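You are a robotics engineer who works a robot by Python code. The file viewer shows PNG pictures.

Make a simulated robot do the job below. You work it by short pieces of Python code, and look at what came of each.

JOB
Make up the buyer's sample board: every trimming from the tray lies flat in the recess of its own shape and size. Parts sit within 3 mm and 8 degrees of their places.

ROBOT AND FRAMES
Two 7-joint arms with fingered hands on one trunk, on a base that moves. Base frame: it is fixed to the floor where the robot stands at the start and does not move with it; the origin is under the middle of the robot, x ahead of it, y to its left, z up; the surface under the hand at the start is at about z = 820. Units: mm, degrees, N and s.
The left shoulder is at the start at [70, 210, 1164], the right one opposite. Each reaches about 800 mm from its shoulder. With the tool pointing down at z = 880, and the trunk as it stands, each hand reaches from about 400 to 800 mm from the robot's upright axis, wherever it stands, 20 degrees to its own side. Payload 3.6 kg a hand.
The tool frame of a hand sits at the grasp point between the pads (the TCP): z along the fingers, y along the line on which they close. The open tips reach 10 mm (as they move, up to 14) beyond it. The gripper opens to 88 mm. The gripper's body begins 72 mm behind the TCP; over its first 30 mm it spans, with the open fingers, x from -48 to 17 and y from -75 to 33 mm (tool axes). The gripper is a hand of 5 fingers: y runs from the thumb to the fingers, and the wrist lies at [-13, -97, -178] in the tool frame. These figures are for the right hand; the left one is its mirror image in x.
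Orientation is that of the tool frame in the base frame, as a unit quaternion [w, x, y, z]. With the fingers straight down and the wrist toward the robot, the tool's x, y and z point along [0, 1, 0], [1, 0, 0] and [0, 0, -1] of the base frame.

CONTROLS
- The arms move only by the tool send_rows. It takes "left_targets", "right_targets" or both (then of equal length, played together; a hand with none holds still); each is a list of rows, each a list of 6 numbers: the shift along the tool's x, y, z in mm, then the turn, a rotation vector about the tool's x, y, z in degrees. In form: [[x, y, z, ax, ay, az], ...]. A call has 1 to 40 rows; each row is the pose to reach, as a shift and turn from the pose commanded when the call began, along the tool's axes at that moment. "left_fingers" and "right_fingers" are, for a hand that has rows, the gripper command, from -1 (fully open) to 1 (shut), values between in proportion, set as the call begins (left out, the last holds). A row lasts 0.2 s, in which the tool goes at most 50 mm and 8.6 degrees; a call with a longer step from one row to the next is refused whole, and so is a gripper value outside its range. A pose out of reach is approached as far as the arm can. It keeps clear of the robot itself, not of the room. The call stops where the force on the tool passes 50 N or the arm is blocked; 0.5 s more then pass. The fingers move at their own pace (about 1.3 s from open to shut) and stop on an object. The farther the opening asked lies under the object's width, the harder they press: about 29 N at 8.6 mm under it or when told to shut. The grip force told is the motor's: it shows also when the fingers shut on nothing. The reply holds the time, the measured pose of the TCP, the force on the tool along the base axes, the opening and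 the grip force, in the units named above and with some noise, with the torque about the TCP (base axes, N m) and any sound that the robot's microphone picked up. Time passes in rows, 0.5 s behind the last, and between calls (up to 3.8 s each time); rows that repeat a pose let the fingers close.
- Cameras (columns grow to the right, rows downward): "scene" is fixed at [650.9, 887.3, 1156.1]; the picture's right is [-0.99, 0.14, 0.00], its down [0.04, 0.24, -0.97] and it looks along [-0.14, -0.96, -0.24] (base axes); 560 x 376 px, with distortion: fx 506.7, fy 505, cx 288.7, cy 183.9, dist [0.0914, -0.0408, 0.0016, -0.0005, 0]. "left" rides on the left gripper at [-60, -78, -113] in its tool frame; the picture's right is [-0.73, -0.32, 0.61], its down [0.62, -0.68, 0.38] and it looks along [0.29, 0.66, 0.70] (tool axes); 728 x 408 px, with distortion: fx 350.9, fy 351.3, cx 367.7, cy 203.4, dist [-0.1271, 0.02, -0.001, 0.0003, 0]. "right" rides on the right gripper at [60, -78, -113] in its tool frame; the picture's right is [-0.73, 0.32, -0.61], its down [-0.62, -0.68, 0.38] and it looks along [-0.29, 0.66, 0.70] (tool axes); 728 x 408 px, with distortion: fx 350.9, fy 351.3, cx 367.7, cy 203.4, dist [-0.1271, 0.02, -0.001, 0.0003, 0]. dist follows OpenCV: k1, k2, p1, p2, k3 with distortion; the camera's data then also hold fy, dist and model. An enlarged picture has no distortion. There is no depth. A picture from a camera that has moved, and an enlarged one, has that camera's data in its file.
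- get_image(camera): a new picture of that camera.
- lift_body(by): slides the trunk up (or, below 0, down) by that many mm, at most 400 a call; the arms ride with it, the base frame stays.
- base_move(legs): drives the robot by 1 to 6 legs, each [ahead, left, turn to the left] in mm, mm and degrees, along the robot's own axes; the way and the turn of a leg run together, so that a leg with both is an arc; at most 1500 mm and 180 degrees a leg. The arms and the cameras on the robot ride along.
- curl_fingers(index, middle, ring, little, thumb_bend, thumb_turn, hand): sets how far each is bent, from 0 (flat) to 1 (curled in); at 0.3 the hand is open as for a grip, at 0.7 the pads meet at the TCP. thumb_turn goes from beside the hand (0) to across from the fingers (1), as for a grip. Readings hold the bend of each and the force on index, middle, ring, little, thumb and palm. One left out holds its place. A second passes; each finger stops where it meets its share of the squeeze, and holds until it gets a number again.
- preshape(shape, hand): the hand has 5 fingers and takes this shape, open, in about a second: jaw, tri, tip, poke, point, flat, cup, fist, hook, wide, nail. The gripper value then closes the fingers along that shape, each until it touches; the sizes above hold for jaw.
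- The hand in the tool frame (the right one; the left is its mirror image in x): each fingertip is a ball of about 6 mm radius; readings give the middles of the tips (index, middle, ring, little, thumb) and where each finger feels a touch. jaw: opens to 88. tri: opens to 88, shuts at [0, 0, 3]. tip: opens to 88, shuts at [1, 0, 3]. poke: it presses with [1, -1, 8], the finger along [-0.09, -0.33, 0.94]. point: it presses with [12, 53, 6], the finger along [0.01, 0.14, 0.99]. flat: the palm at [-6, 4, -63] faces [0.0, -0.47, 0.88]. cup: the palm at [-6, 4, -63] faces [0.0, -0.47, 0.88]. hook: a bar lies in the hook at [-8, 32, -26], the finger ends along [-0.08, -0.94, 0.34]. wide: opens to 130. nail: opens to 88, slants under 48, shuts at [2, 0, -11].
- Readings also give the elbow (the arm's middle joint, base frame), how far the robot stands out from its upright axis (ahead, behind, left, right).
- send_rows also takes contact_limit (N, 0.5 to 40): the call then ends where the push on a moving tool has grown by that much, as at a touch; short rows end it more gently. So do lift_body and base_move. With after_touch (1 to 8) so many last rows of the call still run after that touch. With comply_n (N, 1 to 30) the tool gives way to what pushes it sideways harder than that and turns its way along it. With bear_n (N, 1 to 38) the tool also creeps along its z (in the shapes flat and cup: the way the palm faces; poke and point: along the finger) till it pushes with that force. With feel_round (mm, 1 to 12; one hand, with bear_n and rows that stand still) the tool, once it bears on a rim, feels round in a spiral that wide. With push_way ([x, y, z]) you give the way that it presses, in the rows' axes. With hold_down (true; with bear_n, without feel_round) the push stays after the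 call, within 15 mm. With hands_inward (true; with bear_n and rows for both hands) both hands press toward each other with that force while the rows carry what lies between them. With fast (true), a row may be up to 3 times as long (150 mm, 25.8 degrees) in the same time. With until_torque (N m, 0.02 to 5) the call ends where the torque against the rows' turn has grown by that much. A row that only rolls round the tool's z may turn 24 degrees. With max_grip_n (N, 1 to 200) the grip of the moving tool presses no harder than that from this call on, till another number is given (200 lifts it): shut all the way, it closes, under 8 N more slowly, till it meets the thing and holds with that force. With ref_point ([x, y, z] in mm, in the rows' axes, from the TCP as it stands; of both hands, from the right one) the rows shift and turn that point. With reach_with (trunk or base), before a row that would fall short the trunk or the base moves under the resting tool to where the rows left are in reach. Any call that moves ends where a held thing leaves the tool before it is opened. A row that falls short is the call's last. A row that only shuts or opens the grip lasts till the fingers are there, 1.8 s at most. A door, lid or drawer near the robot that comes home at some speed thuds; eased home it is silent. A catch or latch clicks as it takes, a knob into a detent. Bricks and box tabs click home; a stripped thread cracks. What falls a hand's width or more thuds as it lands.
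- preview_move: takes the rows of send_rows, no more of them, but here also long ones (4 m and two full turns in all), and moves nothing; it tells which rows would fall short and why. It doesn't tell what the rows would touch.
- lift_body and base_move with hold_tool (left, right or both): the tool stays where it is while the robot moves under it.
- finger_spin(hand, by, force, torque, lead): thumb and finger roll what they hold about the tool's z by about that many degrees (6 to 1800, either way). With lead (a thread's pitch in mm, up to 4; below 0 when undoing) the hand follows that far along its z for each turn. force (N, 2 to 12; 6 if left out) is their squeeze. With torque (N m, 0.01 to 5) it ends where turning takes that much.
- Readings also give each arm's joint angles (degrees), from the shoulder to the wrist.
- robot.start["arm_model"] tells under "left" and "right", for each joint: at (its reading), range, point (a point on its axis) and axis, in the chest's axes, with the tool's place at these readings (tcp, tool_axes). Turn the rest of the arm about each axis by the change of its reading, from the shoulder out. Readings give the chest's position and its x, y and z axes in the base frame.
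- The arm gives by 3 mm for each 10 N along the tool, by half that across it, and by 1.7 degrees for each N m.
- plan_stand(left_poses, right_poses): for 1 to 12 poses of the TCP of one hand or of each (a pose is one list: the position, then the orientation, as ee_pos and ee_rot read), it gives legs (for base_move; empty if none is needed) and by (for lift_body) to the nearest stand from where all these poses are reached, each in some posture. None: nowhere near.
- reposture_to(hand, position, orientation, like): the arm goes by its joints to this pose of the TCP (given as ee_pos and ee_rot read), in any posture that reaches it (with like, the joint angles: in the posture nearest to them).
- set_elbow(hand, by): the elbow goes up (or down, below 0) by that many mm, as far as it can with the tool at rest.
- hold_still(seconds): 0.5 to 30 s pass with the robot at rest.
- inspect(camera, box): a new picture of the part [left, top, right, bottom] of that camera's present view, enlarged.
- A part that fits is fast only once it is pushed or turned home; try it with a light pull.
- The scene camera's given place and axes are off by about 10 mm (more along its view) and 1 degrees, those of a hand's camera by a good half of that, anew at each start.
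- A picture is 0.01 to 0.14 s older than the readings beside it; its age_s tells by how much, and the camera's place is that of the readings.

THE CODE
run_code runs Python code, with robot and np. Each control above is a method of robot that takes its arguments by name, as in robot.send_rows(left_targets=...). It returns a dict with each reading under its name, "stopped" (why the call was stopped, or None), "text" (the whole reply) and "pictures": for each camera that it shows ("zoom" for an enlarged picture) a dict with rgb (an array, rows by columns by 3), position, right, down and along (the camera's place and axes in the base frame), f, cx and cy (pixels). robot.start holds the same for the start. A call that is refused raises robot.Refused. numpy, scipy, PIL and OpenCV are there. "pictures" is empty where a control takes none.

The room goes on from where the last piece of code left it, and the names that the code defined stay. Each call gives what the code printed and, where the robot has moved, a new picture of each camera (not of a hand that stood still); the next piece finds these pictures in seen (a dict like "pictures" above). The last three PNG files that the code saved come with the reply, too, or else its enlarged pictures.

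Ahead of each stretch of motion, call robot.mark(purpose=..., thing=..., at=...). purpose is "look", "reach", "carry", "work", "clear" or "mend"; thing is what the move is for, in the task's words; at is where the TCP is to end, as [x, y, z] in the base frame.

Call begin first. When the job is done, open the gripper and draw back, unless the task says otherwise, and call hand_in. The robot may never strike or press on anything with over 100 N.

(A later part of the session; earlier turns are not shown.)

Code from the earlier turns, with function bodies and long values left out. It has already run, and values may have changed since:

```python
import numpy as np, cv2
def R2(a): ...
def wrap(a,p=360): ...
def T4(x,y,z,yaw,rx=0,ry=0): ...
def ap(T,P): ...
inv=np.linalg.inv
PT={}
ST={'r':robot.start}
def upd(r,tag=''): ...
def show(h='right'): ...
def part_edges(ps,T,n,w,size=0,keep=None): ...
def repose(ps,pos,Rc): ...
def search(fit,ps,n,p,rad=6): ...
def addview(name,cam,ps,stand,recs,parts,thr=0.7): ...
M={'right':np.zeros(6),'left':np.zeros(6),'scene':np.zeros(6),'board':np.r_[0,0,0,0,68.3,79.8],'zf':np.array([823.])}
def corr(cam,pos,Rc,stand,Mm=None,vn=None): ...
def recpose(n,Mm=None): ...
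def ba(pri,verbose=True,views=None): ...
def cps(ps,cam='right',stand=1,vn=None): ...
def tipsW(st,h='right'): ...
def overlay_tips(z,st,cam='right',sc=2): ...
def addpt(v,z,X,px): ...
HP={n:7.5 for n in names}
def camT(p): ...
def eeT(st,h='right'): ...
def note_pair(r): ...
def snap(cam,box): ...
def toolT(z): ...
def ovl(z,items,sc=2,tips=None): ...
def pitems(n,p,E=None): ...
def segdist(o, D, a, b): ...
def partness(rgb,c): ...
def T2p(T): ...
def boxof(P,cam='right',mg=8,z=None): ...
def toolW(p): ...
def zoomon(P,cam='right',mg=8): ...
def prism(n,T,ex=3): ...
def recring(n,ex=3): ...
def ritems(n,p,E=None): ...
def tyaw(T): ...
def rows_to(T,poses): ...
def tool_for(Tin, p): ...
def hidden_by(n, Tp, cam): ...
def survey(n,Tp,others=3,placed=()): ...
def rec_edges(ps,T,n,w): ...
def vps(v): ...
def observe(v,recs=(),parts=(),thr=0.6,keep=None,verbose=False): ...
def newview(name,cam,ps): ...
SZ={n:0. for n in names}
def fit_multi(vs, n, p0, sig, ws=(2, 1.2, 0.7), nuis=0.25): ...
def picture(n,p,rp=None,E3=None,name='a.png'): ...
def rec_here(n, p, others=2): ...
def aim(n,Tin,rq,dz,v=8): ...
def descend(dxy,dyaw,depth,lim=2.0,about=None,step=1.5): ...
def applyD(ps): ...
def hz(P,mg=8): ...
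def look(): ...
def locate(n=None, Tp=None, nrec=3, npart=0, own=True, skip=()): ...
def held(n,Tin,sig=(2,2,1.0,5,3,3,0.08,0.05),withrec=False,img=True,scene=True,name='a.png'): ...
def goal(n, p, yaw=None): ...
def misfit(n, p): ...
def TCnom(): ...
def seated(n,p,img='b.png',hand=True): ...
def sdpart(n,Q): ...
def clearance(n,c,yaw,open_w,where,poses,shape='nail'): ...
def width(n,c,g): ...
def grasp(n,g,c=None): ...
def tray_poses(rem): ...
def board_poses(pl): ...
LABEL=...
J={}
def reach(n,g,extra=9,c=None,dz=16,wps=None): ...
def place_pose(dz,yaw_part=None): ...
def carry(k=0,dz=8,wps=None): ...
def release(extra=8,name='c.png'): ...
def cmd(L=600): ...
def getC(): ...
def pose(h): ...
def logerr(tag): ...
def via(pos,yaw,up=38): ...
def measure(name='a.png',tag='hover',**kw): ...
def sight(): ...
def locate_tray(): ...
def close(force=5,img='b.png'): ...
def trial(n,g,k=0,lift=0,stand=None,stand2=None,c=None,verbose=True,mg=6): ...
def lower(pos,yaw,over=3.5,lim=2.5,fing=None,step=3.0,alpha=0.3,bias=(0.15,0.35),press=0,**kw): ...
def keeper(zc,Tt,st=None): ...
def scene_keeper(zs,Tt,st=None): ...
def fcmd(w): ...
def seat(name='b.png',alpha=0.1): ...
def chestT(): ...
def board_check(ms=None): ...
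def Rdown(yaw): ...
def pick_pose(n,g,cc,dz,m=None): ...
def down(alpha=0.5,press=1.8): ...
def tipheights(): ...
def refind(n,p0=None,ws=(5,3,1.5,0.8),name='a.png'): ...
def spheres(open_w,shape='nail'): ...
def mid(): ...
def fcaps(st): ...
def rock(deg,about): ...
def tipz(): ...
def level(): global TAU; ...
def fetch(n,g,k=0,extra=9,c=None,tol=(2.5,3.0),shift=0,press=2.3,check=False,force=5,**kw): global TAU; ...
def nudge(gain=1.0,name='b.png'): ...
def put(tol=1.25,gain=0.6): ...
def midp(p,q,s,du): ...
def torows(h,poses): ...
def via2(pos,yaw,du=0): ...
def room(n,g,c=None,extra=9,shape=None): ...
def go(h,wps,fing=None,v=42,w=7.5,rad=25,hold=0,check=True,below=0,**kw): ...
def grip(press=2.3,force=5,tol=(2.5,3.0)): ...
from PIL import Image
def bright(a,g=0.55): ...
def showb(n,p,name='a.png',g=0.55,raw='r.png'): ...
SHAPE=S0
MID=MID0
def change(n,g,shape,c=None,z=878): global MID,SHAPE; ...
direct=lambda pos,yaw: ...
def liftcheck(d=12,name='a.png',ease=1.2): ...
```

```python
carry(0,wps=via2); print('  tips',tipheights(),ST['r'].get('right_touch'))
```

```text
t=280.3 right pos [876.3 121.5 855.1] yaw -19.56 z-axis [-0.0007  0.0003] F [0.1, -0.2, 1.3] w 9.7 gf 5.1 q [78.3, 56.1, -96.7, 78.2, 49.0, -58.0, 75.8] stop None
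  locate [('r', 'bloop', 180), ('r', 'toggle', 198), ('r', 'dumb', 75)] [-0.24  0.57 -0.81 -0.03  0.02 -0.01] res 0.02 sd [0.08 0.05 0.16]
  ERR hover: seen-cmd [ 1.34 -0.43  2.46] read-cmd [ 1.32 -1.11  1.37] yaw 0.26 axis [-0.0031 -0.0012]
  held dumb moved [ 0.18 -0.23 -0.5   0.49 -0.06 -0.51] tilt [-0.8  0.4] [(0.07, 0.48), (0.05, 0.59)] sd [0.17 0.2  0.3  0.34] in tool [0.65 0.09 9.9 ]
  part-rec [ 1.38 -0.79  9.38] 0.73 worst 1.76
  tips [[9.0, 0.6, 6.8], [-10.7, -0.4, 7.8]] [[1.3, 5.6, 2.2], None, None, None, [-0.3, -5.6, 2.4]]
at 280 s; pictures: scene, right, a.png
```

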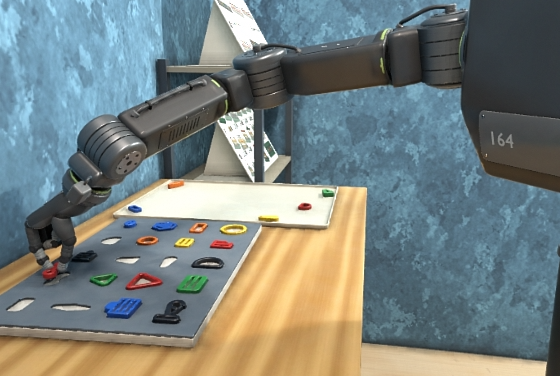

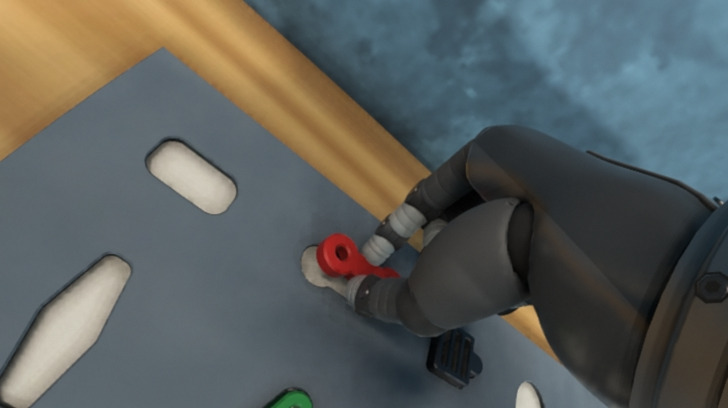

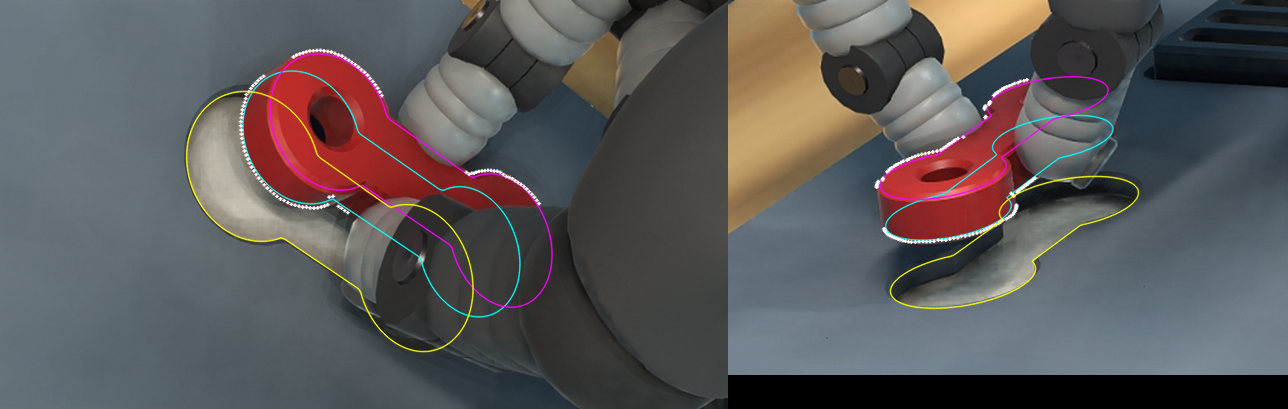

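```python
put(tol=1.1)
```

```text
lower t=282.3 stop=stopped in row 7 (/7 asked [-0.36 -0.16 -6.93] F [-0.5, -1.2, 0.2] ff [4.6, 0.0, 0.0, 0.1, 4.9, 0.0] w 9.8 tips [[1.7, 9.1, 3.2], [1.6, -9.8, 2.2]]
  locate [('r', 'bloop', 180), ('r', 'toggle', 195), ('r', 'dumb', 50)] [-0.71  0.41 -0.4  -0.02 -0.02  0.03] res 0.024 sd [0.09 0.04 0.15]
  ERR seat: seen-cmd [0.07 0.09 1.68] read-cmd [ 0.67  0.74 -0.12] yaw 0.07 axis [-0.0033 -0.0028]
  held dumb moved [ 0.29  0.61  0.04 -4.27  0.76 -0.09] tilt [-0.1  0.3] [(0.06, 0.46), (0.04, 0.58)] sd [0.17 0.2  0.31 0.33] in tool [1.32 0.15 9.86]
  part-rec [-0.05 -0.02  0.73] -4.44 worst 1.12
  nudge [0.03 0.01] 4.44 stopped in row 4 (right hand): the force on the tool changed by as much as was asked; the commanded pose now lies on the row's line, as far along as the tool got [0.3, 0.3, -0.1]
  locate [('r', 'bloop', 191), ('r', 'toggle', 204), ('r', 'dumb', 27)] [-0.69 -0.55  0.59  0.02  0.01 -0.03] res 0.026 sd [0.11 0.04 0.16]
  ERR nudge: seen-cmd [0.76 0.77 0.93] read-cmd [0.27 0.21 1.16] yaw 0.06 axis [-0.0048 -0.0054]
  held dumb moved [-0.61 -0.27 -0.11  2.11 -0.42 -0.18] tilt [-0.7  0.2] [(0.06, 0.47), (0.05, 0.57)] sd [0.18 0.19 0.3  0.35] in tool [ 0.9  -0.36  9.98]
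  part-rec [0.03 0.13 0.79] 2.09 worst 0.53
  open t=285.3 w 19.5 F [0.4, 0.4, 1.6] []
  locate [('r', 'bloop', 191), ('r', 'toggle', 202), ('r', 'dumb', 1)] [-0.92  0.35 -0.51 -0.01  0.01  0.06] res 0.025 sd [0.12 0.04 0.21]
  SEATED? dumb part-rec [ 0.23  0.2  -3.12] 1.86 tilt [-0.1 -0.5] [(0.04, 0.4), (0.02, 0.36)] sd [0.21 0.23 0.29 0.37 0.37 1.53]
  -> seated 15
at 285 s; pictures: scene, right, b.png, c.png
```

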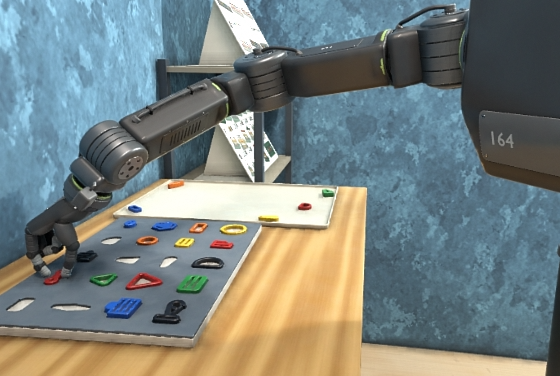

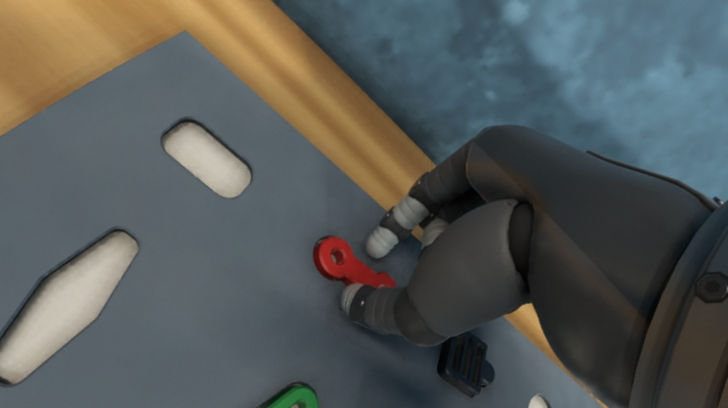

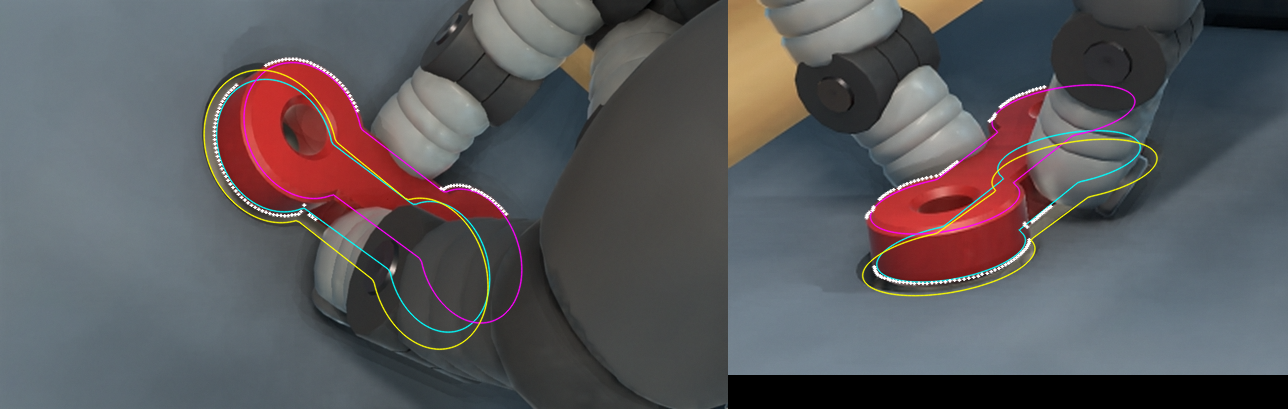

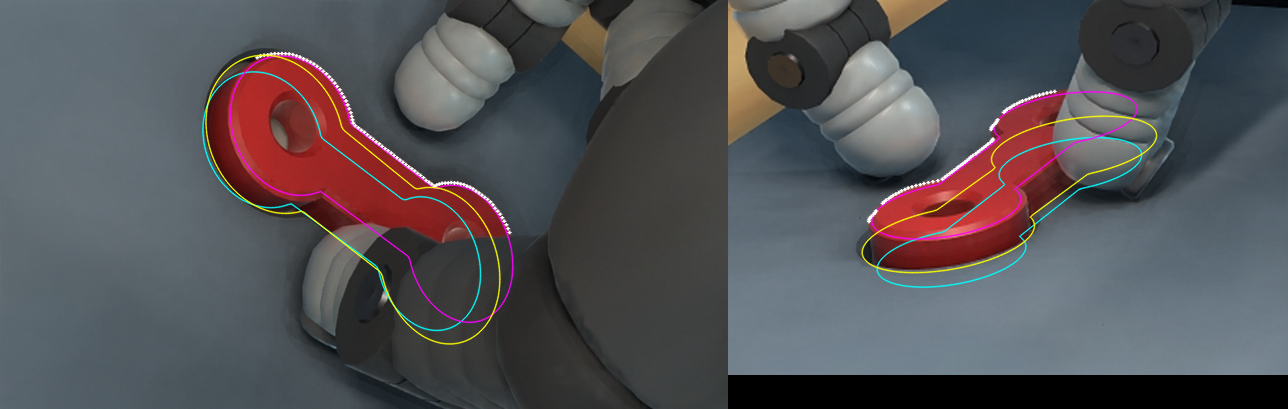

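```python
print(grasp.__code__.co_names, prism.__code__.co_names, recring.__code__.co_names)
import PIL.ImageDraw as D
im=Image.new('RGB',(1300,420),'white'); d=D.Draw(im)
for i,n in enumerate(('pull','trap','redD','bloop','toggle')):
    B=prism(n,np.eye(4)); B=B[B[:,2]<0.01][:,:2]
    x,y=B[:,0],B[:,1]; A=0.5*np.sum(x*np.roll(y,-1)-np.roll(x,-1)*y); cx=np.sum((x+np.roll(x,-1))*(x*np.roll(y,-1)-np.roll(x,-1)*y))/(6*A); cy=np.sum((y+np.roll(y,-1))*(x*np.roll(y,-1)-np.roll(x,-1)*y))/(6*A)
    print(n,B.min(0).round(1),B.max(0).round(1),'centroid',round(cx,1),round(cy,1))
    d.line([(130+260*i+5*a,210-5*b) for a,b in B],fill='black'); d.ellipse([128+260*i,208,132+260*i,212],fill='red'); d.text((100+260*i,10),n,fill='black')
im.save('a.png')
trial('pull',0,c=(0,-11)); trial('trap',0)
z=robot.inspect(camera='scene',box=[245,200,295,234])
```

```text
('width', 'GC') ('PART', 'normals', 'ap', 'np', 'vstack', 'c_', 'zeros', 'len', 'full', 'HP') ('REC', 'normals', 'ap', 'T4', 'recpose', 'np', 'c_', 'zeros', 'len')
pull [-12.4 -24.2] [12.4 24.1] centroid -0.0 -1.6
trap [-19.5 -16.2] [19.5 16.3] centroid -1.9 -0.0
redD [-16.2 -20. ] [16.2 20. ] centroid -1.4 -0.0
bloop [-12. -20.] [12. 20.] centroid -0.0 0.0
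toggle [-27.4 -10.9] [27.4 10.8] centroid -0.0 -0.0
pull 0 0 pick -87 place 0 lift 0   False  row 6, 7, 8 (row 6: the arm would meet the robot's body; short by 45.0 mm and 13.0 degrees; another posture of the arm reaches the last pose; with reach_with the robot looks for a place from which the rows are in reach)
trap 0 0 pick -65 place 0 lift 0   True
at 285 s; pictures: scene, a.png
```

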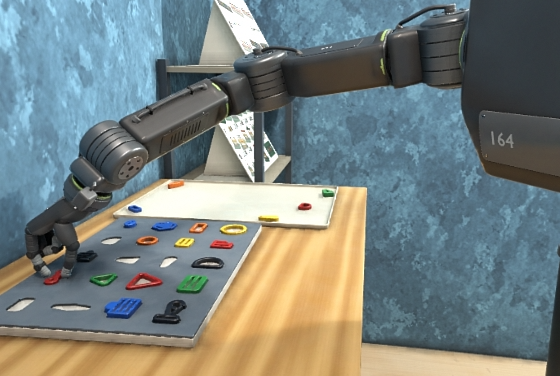

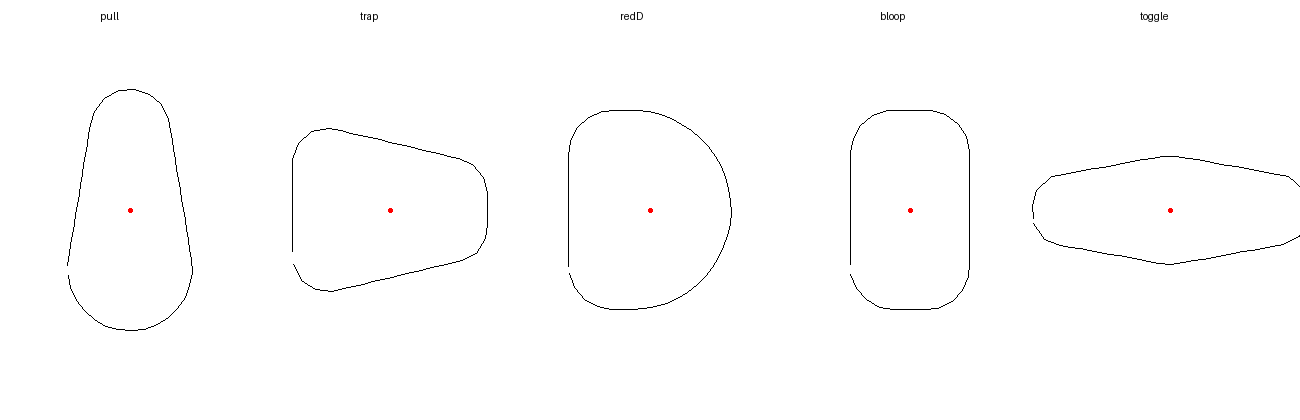

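```python
for ex in (9,7,6): print(ex,room('trap',0,extra=ex))
for c in ((0,-11),(0,-8),(0,-6),(0,-3)): print(c,grasp('pull',0,c),room('pull',0,c))
z=robot.inspect(camera='scene',box=[305,178,350,208])
z=robot.inspect(camera='scene',box=[245,200,295,234])
```

```text
9 ((np.float64(1.9826164295922961), 'rim'), (np.float64(19.725057696698958), 'klock'))
7 ((np.float64(2.432979471596573), 'rim'), (np.float64(19.725057696698958), 'klock'))
6 ((np.float64(2.658170540949852), 'rim'), (np.float64(19.725057696698958), 'klock'))
(0, -11) (np.float64(18.999999999998238), array([ -0., -11.])) ((np.float64(3.853430555397461), 'rim'), (np.float64(21.1791113445219), 'blackD'))
(0, -8) (np.float64(18.199999999998283), array([-0., -8.])) ((np.float64(4.034571261848637), 'rim'), (np.float64(20.71197867859176), 'blackD'))
(0, -6) (np.float64(17.599999999998317), array([-0., -6.])) ((np.float64(4.188565637517183), 'rim'), (np.float64(20.538270449109245), 'blackD'))
(0, -3) (np.float64(16.599999999998374), array([-0., -3.])) ((np.float64(4.469410108894079), 'rim'), (np.float64(20.443542017937585), 'blackD'))
at 285 s; pictures: 1462_zoom.png, 1463_zoom.png
```

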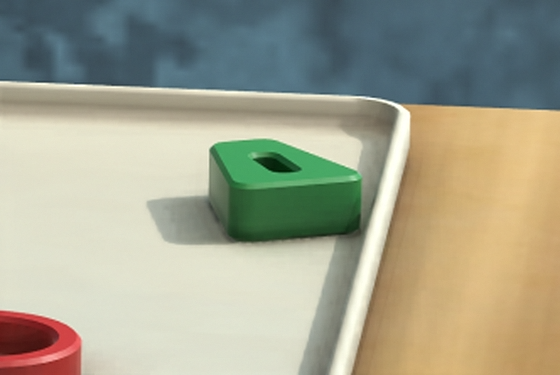

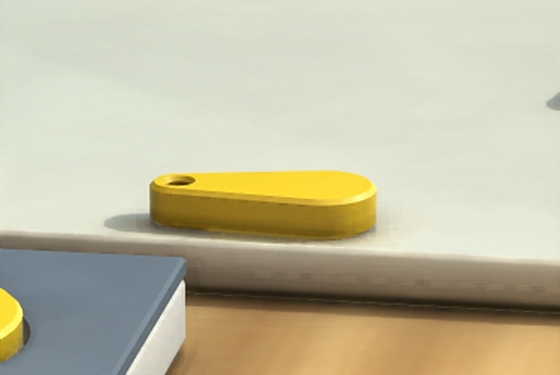

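```python
rs={cy:room('trap',0,c=(0,cy),extra=8)[0][0] for cy in (-1.5,1.5)}; print(rs); cy=max(rs,key=rs.get)
TAU=0.0; reach('trap',0,8,(0,cy),wps=via2); print(J['seen'],J['cc'],J['w'])
```

```text
{-1.5: np.float64(0.8696405761641106), 1.5: np.float64(3.5461903962591403)}
room (np.float64(3.5461903962591403), 'rim') (np.float64(19.74167560894511), 'klock')
t=290.3 right pos [ 365.4 -314.   850. ] yaw -81.97 z-axis [0. 0.] F [-1.0, 0.0, 0.7] w 41.2 gf 0.0 q [66.8, 139.0, -120.1, 106.6, 38.2, -36.3, 106.2] stop None
  locate [('p', 'trap', 133)] [ 0.62  0.37 -1.28  0.   -0.01  0.  ] res 0.025 sd [0.2  0.3  0.41]
  ERR over part: seen-cmd [-0.09  1.46 -2.6 ] read-cmd [-0.7   0.61 -2.32] yaw -0.02 axis [0.0057 0.0025]
  part seen [ 0.03  0.01  0.   -0.07] 0.05 0.64
  to go [ -0.01  -1.24 -13.22] -0.05
(array([ 364.10245491, -313.96173809,  824.        ,  -82.04226485,    0.        ,    0.        ,    0.31290596]), np.float64(0.045487470417160614), np.float64(0.6372549019607843)) [-0.   1.5] 33.099999999997436
at 290 s; pictures: scene, right, s.png
```

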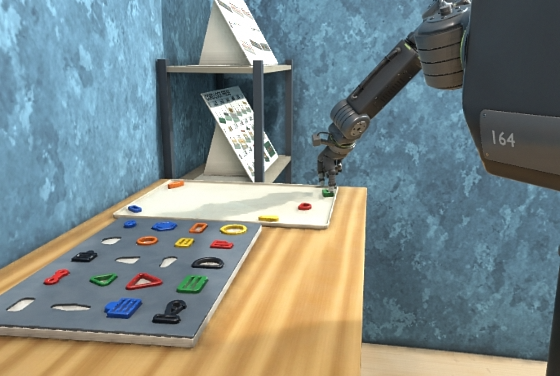

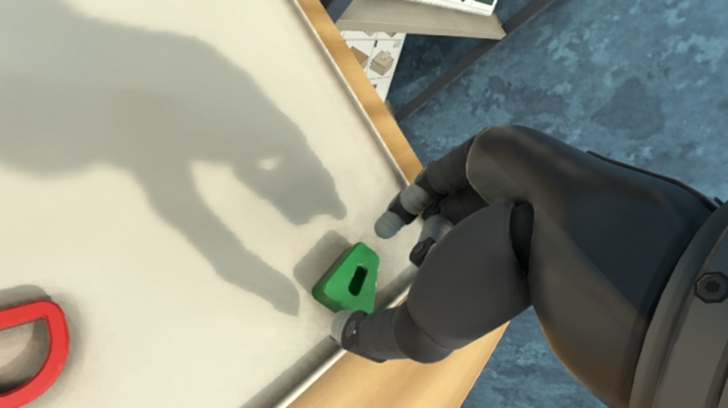

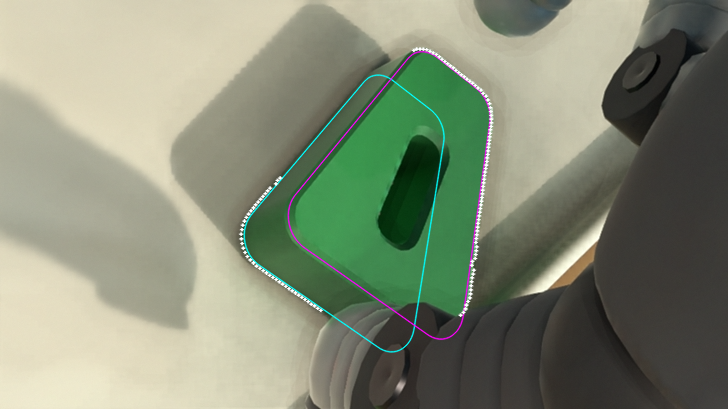

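```python
def down_free(h=2.0,alpha=0.5,lag=0.8,bias=(0.2,0.3)):
    n=J['n']; pos,yaw=pick_pose(n,J['g'],J['cc'],h); C=getC(); Tt=ST['T']; e=Tt[:3,3]-C[:3,3]; p0=C[:3,3]
    tgt=np.r_[pos[:2]-alpha*e[:2]-bias,pos[2]-e[2]-lag]; y0=tyaw(C); y1=y0+wrap(yaw-tyaw(Tt)); N=int(np.ceil((p0[2]-tgt[2])/3.5))
    poses=[(np.r_[p0[:2]+min(1,(k+1)/2)*(tgt[:2]-p0[:2]),p0[2]+(tgt[2]-p0[2])*(k+1)/N],Rdown(y0+min(1,(k+1)/2)*(y1-y0))) for k in range(N)]
    w0=ST['r']['right_grip_width']; a={} if -2<w0-J['open']<4 else dict(right_fingers=fcmd(J['open']+(1 if w0>J['open'] else 0)))
    r=upd(robot.send_rows(right_targets=rows_to(C,poses),contact_limit=2.5,**a),'lower'); look()
    print('  lower',r['time_s'],r['stopped'],r['right_contact_force'],r['right_finger forces'],r['right_grip_width'])
    Tt=locate_tray(); logerr('down'); g=ap(inv(Tt),np.r_[PT[n][:2]+R2(PT[n][3])@J['cc'],M['zf'][0]])
    print('  grasp point in tool',g.round(2),'tips mid',mid().round(1),'tip heights',(ap(Tt,np.array(ST['r']['right_fingertips'])[[0,4]])[:,2]-M['zf'][0]).round(1)); return g
g=down_free(1.5); d=g-mid()
if abs(d[0])<2.2 and abs(d[1])<3 and g[2]<13: p=close(5)
```

```text
lower 291.6 None [-0.5, 0.1, 0.5] [0.0, 0.0, 0.0, 0.0, 0.1, 0.1] 41.2
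  locate [('p', 'trap', 129)] [ 0.31  0.34 -1.23  0.   -0.    0.  ] res 0.022 sd [0.19 0.3  0.39]
  ERR down: seen-cmd [ 1.03  1.6  -0.73] read-cmd [-0.88 -0.59 -0.79] yaw 0.14 axis [0.0044 0.0023]
  grasp point in tool [-0.62  0.28 12.26] tips mid [ 0.  -0.9  2.9] tip heights [8.8 9.9]
  close t=293.8 w 29.8 gf 4.6 ff [5.2, 0.0, 0.0, 0.0, 4.9, 0.0] tips [[-0.1, 21.2, 2.8], [-0.3, -21.5, 1.2]] touch [[0.4, 16.9, 2.7], None, None, None, [-0.3, -17.3, 2.1]]
  held trap moved [-0.24  0.19  0.5   1.07 -0.01 -0.54] tilt [-0.  -0.5] [(0.04, 0.47), (0.08, 0.42)] sd [0.13 0.21 0.23 0.44] in tool [-1.44 -0.22 10.14]
at 294 s; pictures: scene, right, b.png
```

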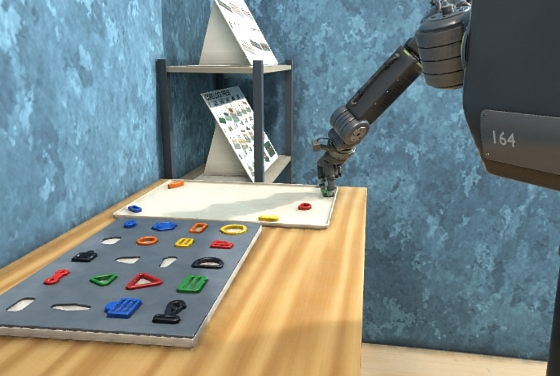

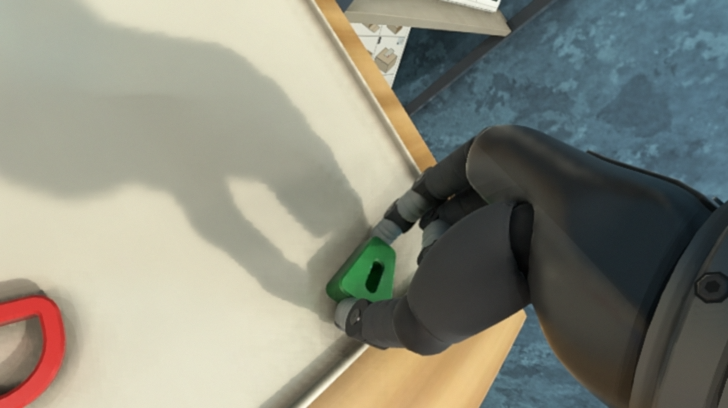

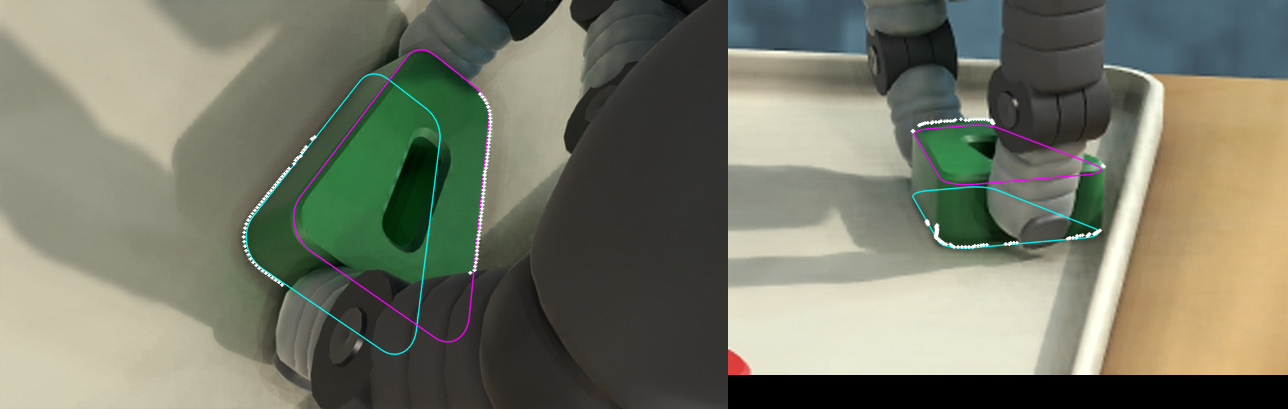

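```python
robot.mark(purpose='carry',thing=LABEL['trap'],at=[float(x) for x in (recpose('trap')[:3]+[0,0,10]).round(0)])
carry(0,wps=via2); print('  tips',tipheights(),ST['r'].get('right_touch'))
```

```text
t=298.3 right pos [788.3  67.9 857.1] yaw -18.37 z-axis [0. 0.] F [0.1, -0.1, -0.2] w 29.0 gf 4.9 q [62.3, 75.0, -81.2, 102.4, 40.9, -61.6, 78.9] stop None
  locate [('r', 'toggle', 190), ('p', 'gtri', 134), ('p', 'rtri', 216), ('r', 'trap', 86)] [-1.32  0.12 -0.89 -0.1  -0.05 -0.07] res 0.052 sd [0.09 0.06 0.14]
  ERR hover: seen-cmd [-0.13  1.08  0.46] read-cmd [-0.24  0.48 -0.2 ] yaw -0.22 axis [ 0.003  -0.0013]
  held trap moved [ 0.13 -0.66 -1.96 -0.38 -0.51  0.37] tilt [-0.8 -0.5] [(0.03, 0.59), (0.05, 0.75)] sd [0.16 0.21 0.29 0.33] in tool [-2.02  0.11 12.1 ]
  part-rec [-0.13  0.41  7.17] -0.6 worst 0.49
  tips [[19.9, 1.3, 8.3], [-21.9, 2.6, 9.6]] [[0.1, 17.4, 3.3], None, None, None, [-0.1, -16.8, 1.6]]
at 298 s; pictures: scene, right, a.png
```

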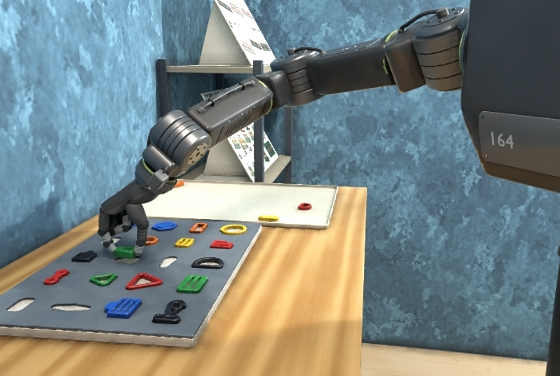

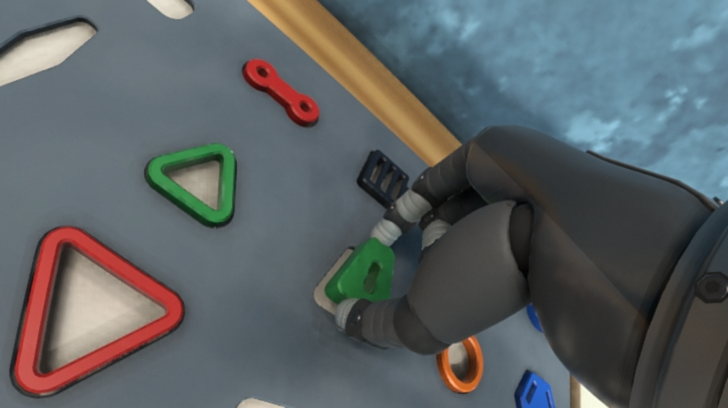

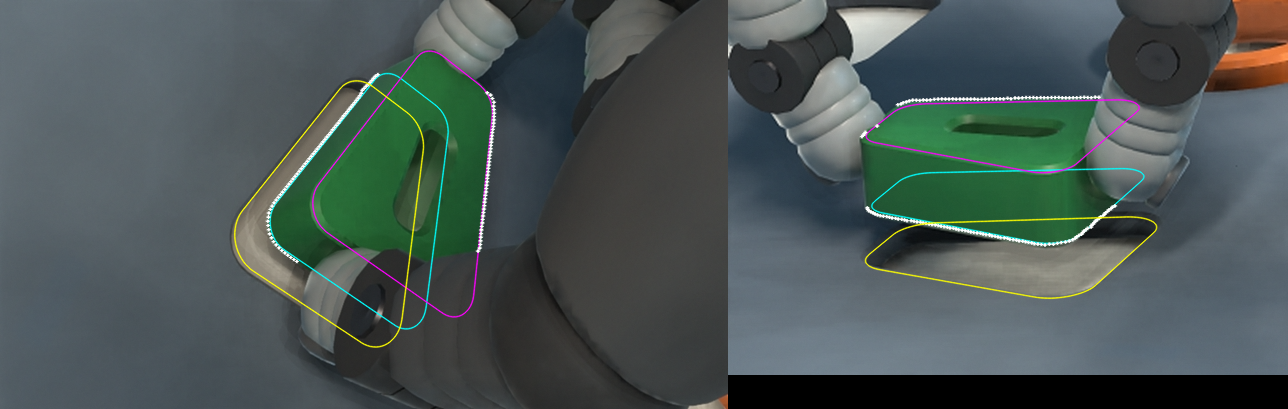

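```python
put()
print(ST['r']['right_joint angles'])
trial('pull',0,c=(0,-6))
```

```text
lower t=300.2 stop=stopped in row 7 (/7 asked [-0.13  0.01 -6.7 ] F [1.4, 1.2, 1.5] ff [5.5, 0.0, 0.0, 0.1, 5.0, 0.1] w 29.8 tips [[-0.4, 19.9, 3.7], [-0.8, -21.9, 2.0]]
  locate [('r', 'toggle', 183), ('p', 'gtri', 134), ('p', 'dumb', 118), ('r', 'trap', 0)] [-1.48 -0.18 -0.04 -0.05 -0.09  0.05] res 0.039 sd [0.18 0.08 0.2 ]
  ERR seat: seen-cmd [-0.    0.45 -0.49] read-cmd [-0.54 -0.8  -0.76] yaw -0.24 axis [ 0.0037 -0.0022]
  held trap moved [-0.62 -0.02  1.19 -0.06 -2.55  0.81] tilt [-3.3  0.3] [(0.02, 0.51), (0.06, 0.73)] sd [0.16 0.22 0.3  0.38] in tool [-2.24 -0.47 10.9 ]
  part-rec [-0.59 -0.08 -0.53] -0.07 worst 0.59
  open t=301.5 w 42.0 F [-1.1, -0.7, 0.9] []
  locate [('r', 'toggle', 172), ('p', 'gtri', 133), ('p', 'dumb', 118), ('r', 'trap', 0)] [ 0.16  0.87 -1.05  0.07 -0.12 -0.07] res 0.064 sd [0.19 0.09 0.21]
  SEATED? trap part-rec [-0.16  0.52 -2.93] 0.06 tilt [-0.8 -0.2] [(0.02, 0.4), (0.03, 0.43)] sd [0.18 0.32 0.32 0.68 1.5  0.54]
  -> seated 16
[61.2, 74.7, -81.5, 101.6, 40.1, -60.2, 79.1]
pull 0 0 pick -87 place 0 lift 0   True
at 302 s; pictures: scene, right, b.png, c.png
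```

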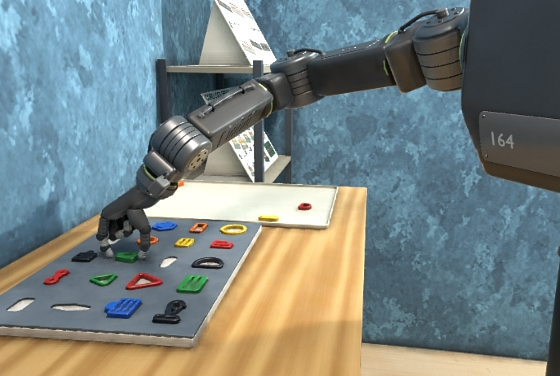

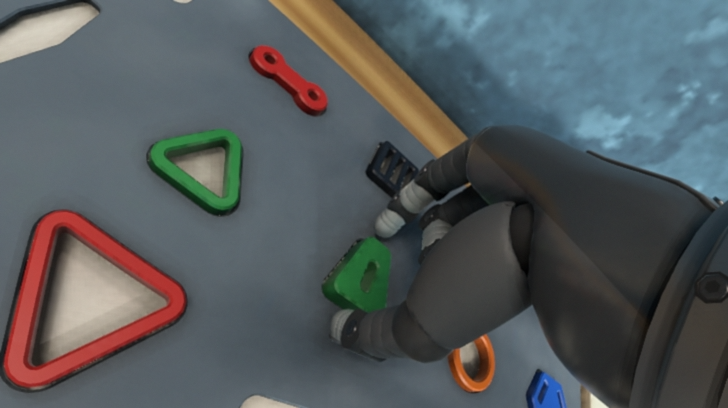

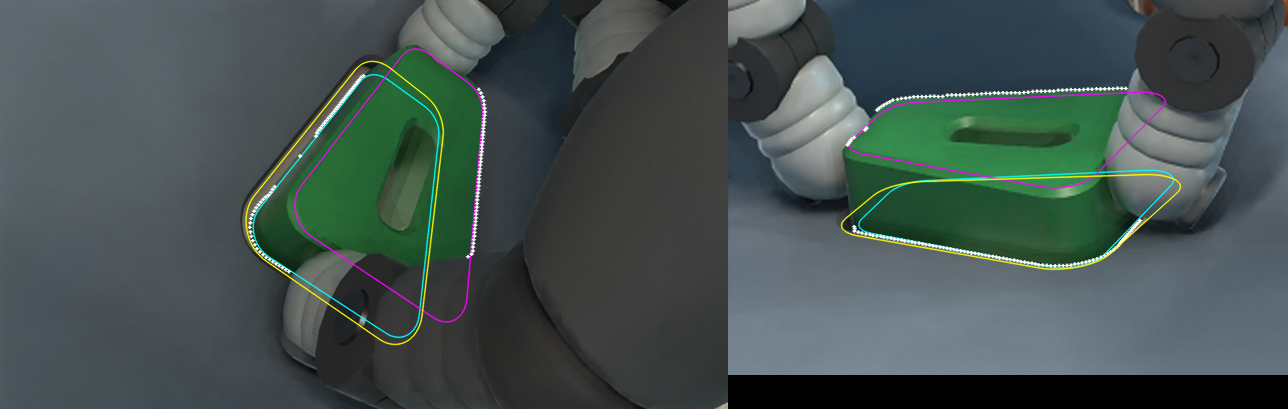

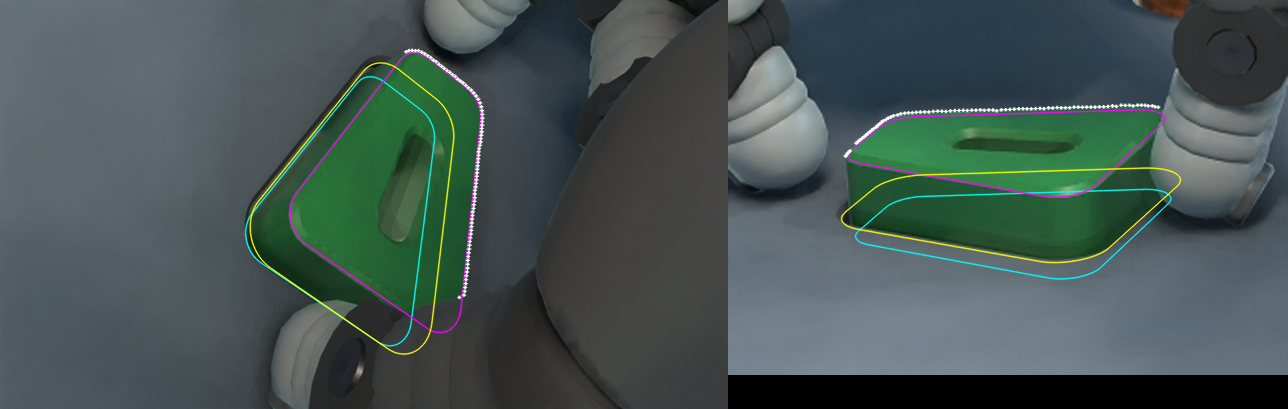

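```python
TAU=0.0; reach('pull',0,8,(0,-6),wps=via2); print(J['seen'],J['cc'],J['w'])
trial('pull',0,c=(0,-6))
```

```text
room (np.float64(4.687062723422713), 'rim') (np.float64(20.538270449109245), 'blackD')
t=306.0 right pos [ 526.5 -136.8  850. ] yaw -104.62 z-axis [0. 0.] F [-0.5, -1.2, -0.1] w 41.9 gf 0.1 q [2.8, 114.2, -55.4, 122.3, 62.5, -67.0, 158.5] stop None
  locate [('p', 'pull', 163)] [ 1.21 -0.74 -1.72 -0.   -0.01  0.  ] res 0.041 sd [0.27 0.23 0.43]
  ERR over part: seen-cmd [1.25 0.54 0.37] read-cmd [-0.46  0.13  0.88] yaw 0.13 axis [-0.0005 -0.0046]
  part seen [-0.01  0.02  0.   -0.06] 0.04 0.81
  to go [ -1.27  -0.95 -16.19] -0.17
(array([ 532.53212927, -138.82901833,  824.        , -104.65738666,    0.        ,    0.        ,    0.34438499]), np.float64(0.04440895024631922), np.float64(0.8078817733990148)) [-0. -6.] 17.599999999998317
pull 0 0 pick -87 place 0 lift 0   True
at 306 s; pictures: scene, right, s.png
```

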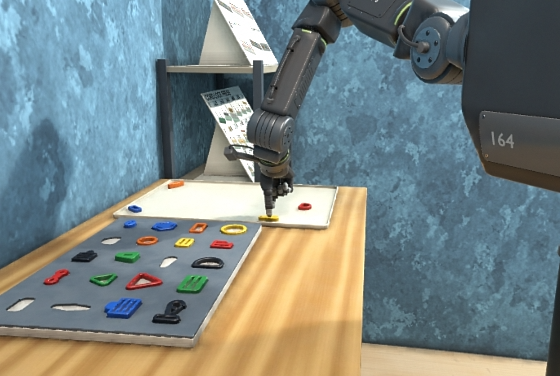

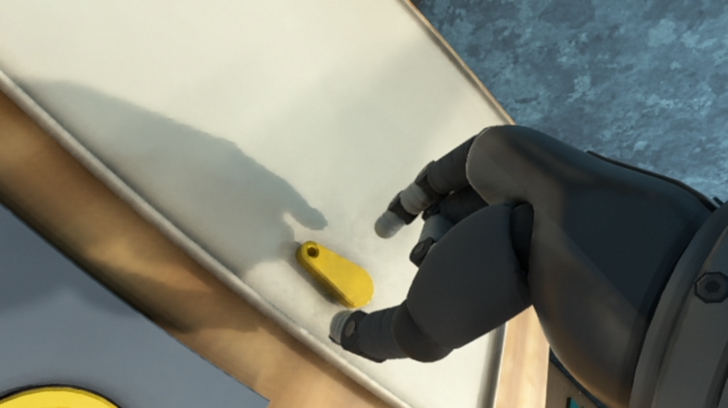

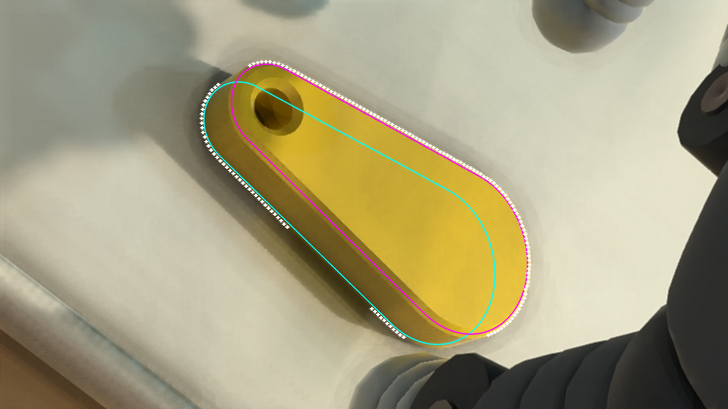

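```python
print(grip()); show()
```

```text
lower t=309.1 stop=None/12 asked [ -1.05  -1.17 -15.82] F [0.6, -0.9, 5.6] ff [2.8, 0.0, 0.0, 0.1, 3.0, 0.1] w 27.7 tips [[0.3, 19.5, 3.9], [-0.6, -19.6, 1.4]]
  locate [('p', 'pull', 148)] [ 1.45  0.06 -0.85 -0.   -0.01 -0.01] res 0.039 sd [0.28 0.25 0.41]
  ERR down: seen-cmd [1.78 1.59 2.25] read-cmd [0.06 0.28 4.2 ] yaw 0.30 axis [ 0.0022 -0.0045]
  grasp point in tool [-0.55  0.33  9.35] tips mid [-0.2 -0.1  2.6] tip heights [5.5 7.9]
  close t=310.3 w 14.2 gf 4.7 ff [6.6, 0.1, 0.0, 0.0, 3.6, 0.1] tips [[-0.1, 13.5, 3.1], [-0.8, -14.3, 1.7]] touch [[1.1, 12.2, 7.0], None, None, None, [0.0, -10.1, 2.7]]
  held pull moved [-0.52 -1.2   0.31  0.98 -0.28 -2.61] tilt [-0.3 -2.6] [(0.03, 0.5), (0.08, 0.65)] sd [0.15 0.17 0.22 0.52] in tool [ 5.19  0.4  10.41]
True
t=310.3 right pos [ 525.2 -138.2  832. ] yaw -104.77 z-axis [0. 0.] F [-0.3, -1.0, 3.1] w 14.2 gf 4.7 q [2.0, 111.1, -55.6, 120.4, 60.7, -67.3, 159.5] stop None
at 310 s; pictures: scene, right, b.png
```

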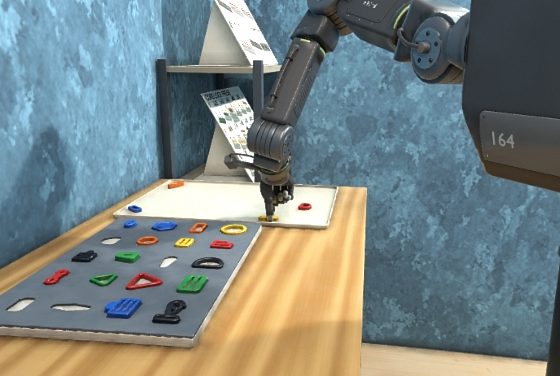

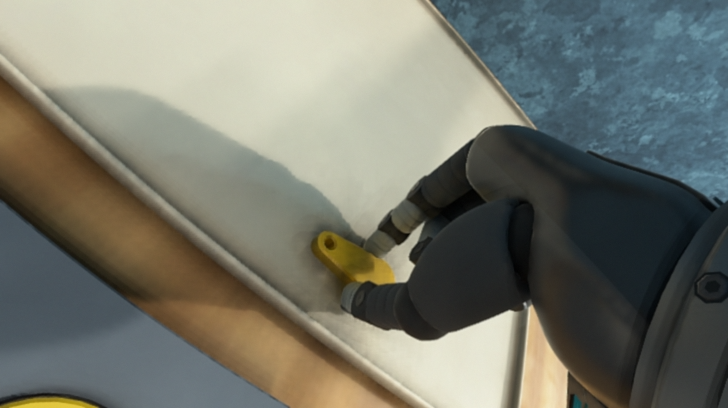

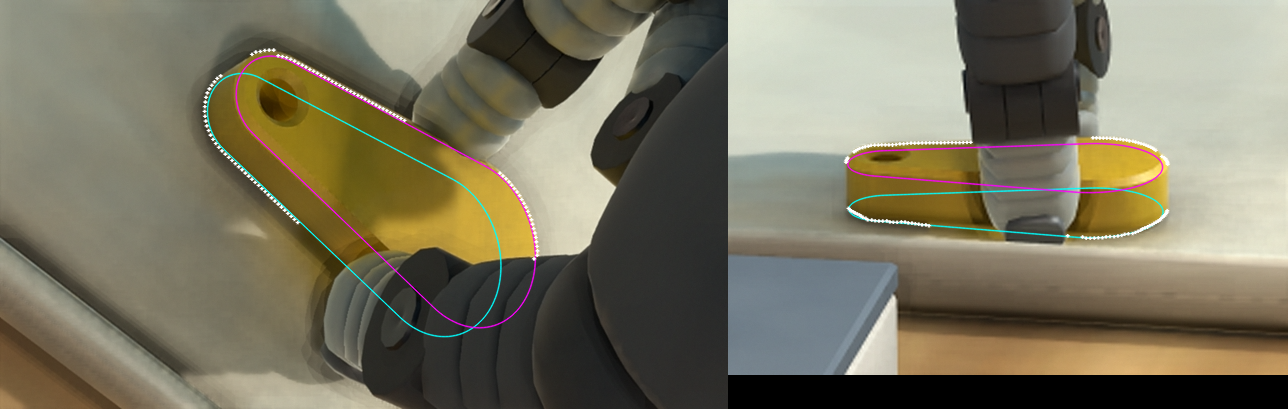

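```python
p=liftcheck()
if np.hypot(*p[4:6])<4.5 and not ST['r']['stopped']:
    carry(0,wps=via2); print('  tips',tipheights(),ST['r'].get('right_touch'))
```

```text
lift t=311.8 stop None w 12.0 ff [3.1, 0.0, 0.0, 0.0, 3.0, 0.0] tips [[0.9, 13.2, 3.4], [1.3, -13.9, 2.9]] touch [[0.7, 9.7, 3.1], None, None, None, [-0.6, -8.4, 3.7]]
  held moved [ 0.4   0.01 -0.02 -1.07 -0.23 -1.66] tilt [-0.6 -4.1] [(0.06, 0.49), (0.05, 0.75)] sd [0.23 0.26 0.39 0.54 0.23 0.49]
t=313.9 right pos [620.2 -33.  888.9] yaw -63.33 z-axis [-0.005  -0.0087] F [0.2, -0.3, 0.7] w 0.1 gf 0.1 q [-9.1, 113.7, -28.7, 130.0, 50.3, -69.8, 136.7] stop stopped in row 9 (right hand): the held thing left the tool; the commanded pose is now the measured one
  !! stopped in row 9 (right hand): the held thing left the tool; the commanded pose is now the measured one
Traceback (most recent call last):
  File "code124", line 3, in <module>
    carry(0,wps=via2); print('  tips',tipheights(),ST['r'].get('right_touch'))
    ~~~~~^^^^^^^^^^^^
  File "code101", line 12, in go
    if r['stopped']: raise RuntimeError(r['stopped'])
                     ^^^^^^^^^^^^^^^^^^^^^^^^^^^^^^^^
RuntimeError: stopped in row 9 (right hand): the held thing left the tool; the commanded pose is now the measured one
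at 314 s; pictures: scene, right, a.png
```

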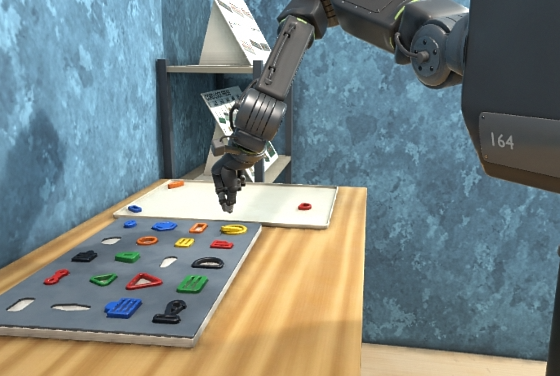

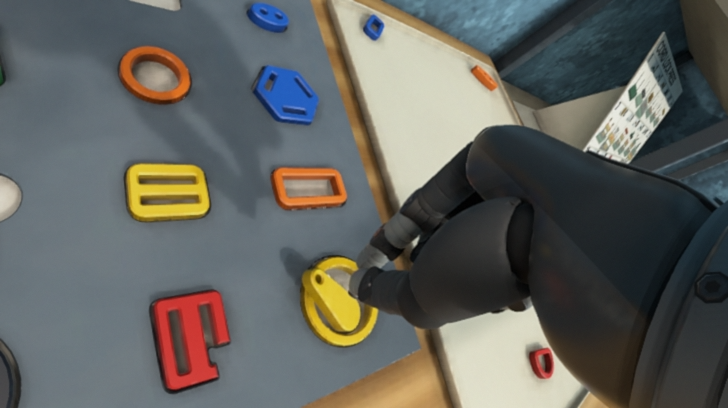

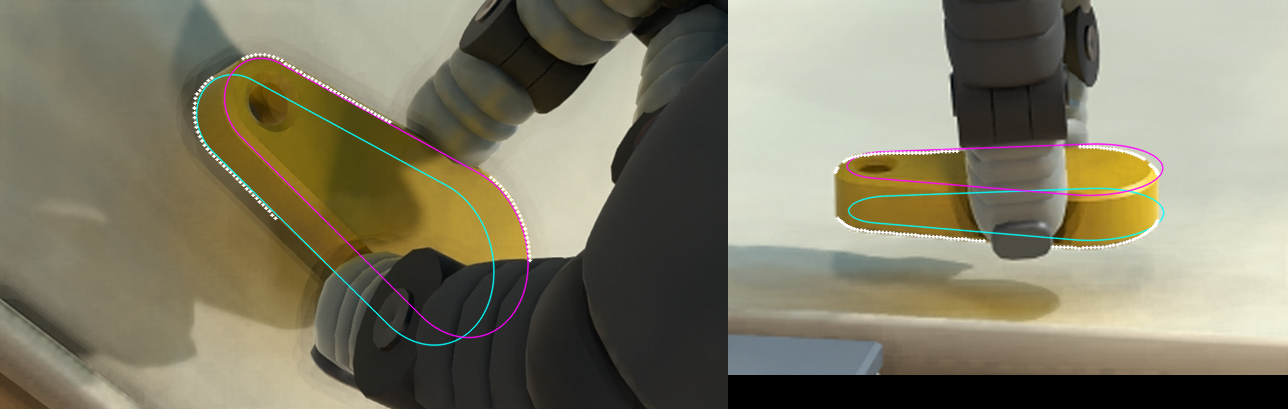

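```python
r=ST['r']; print(r['right_ee_pos'],r['right_grip_width'])
z1=robot.inspect(camera='right',box=[270,240,410,360])
z2=robot.inspect(camera='scene',box=[208,213,258,246])
```

```text
[620.1, -32.6, 889.8] 0.1
at 314 s; pictures: 1559_zoom.png, 1560_zoom.png
```

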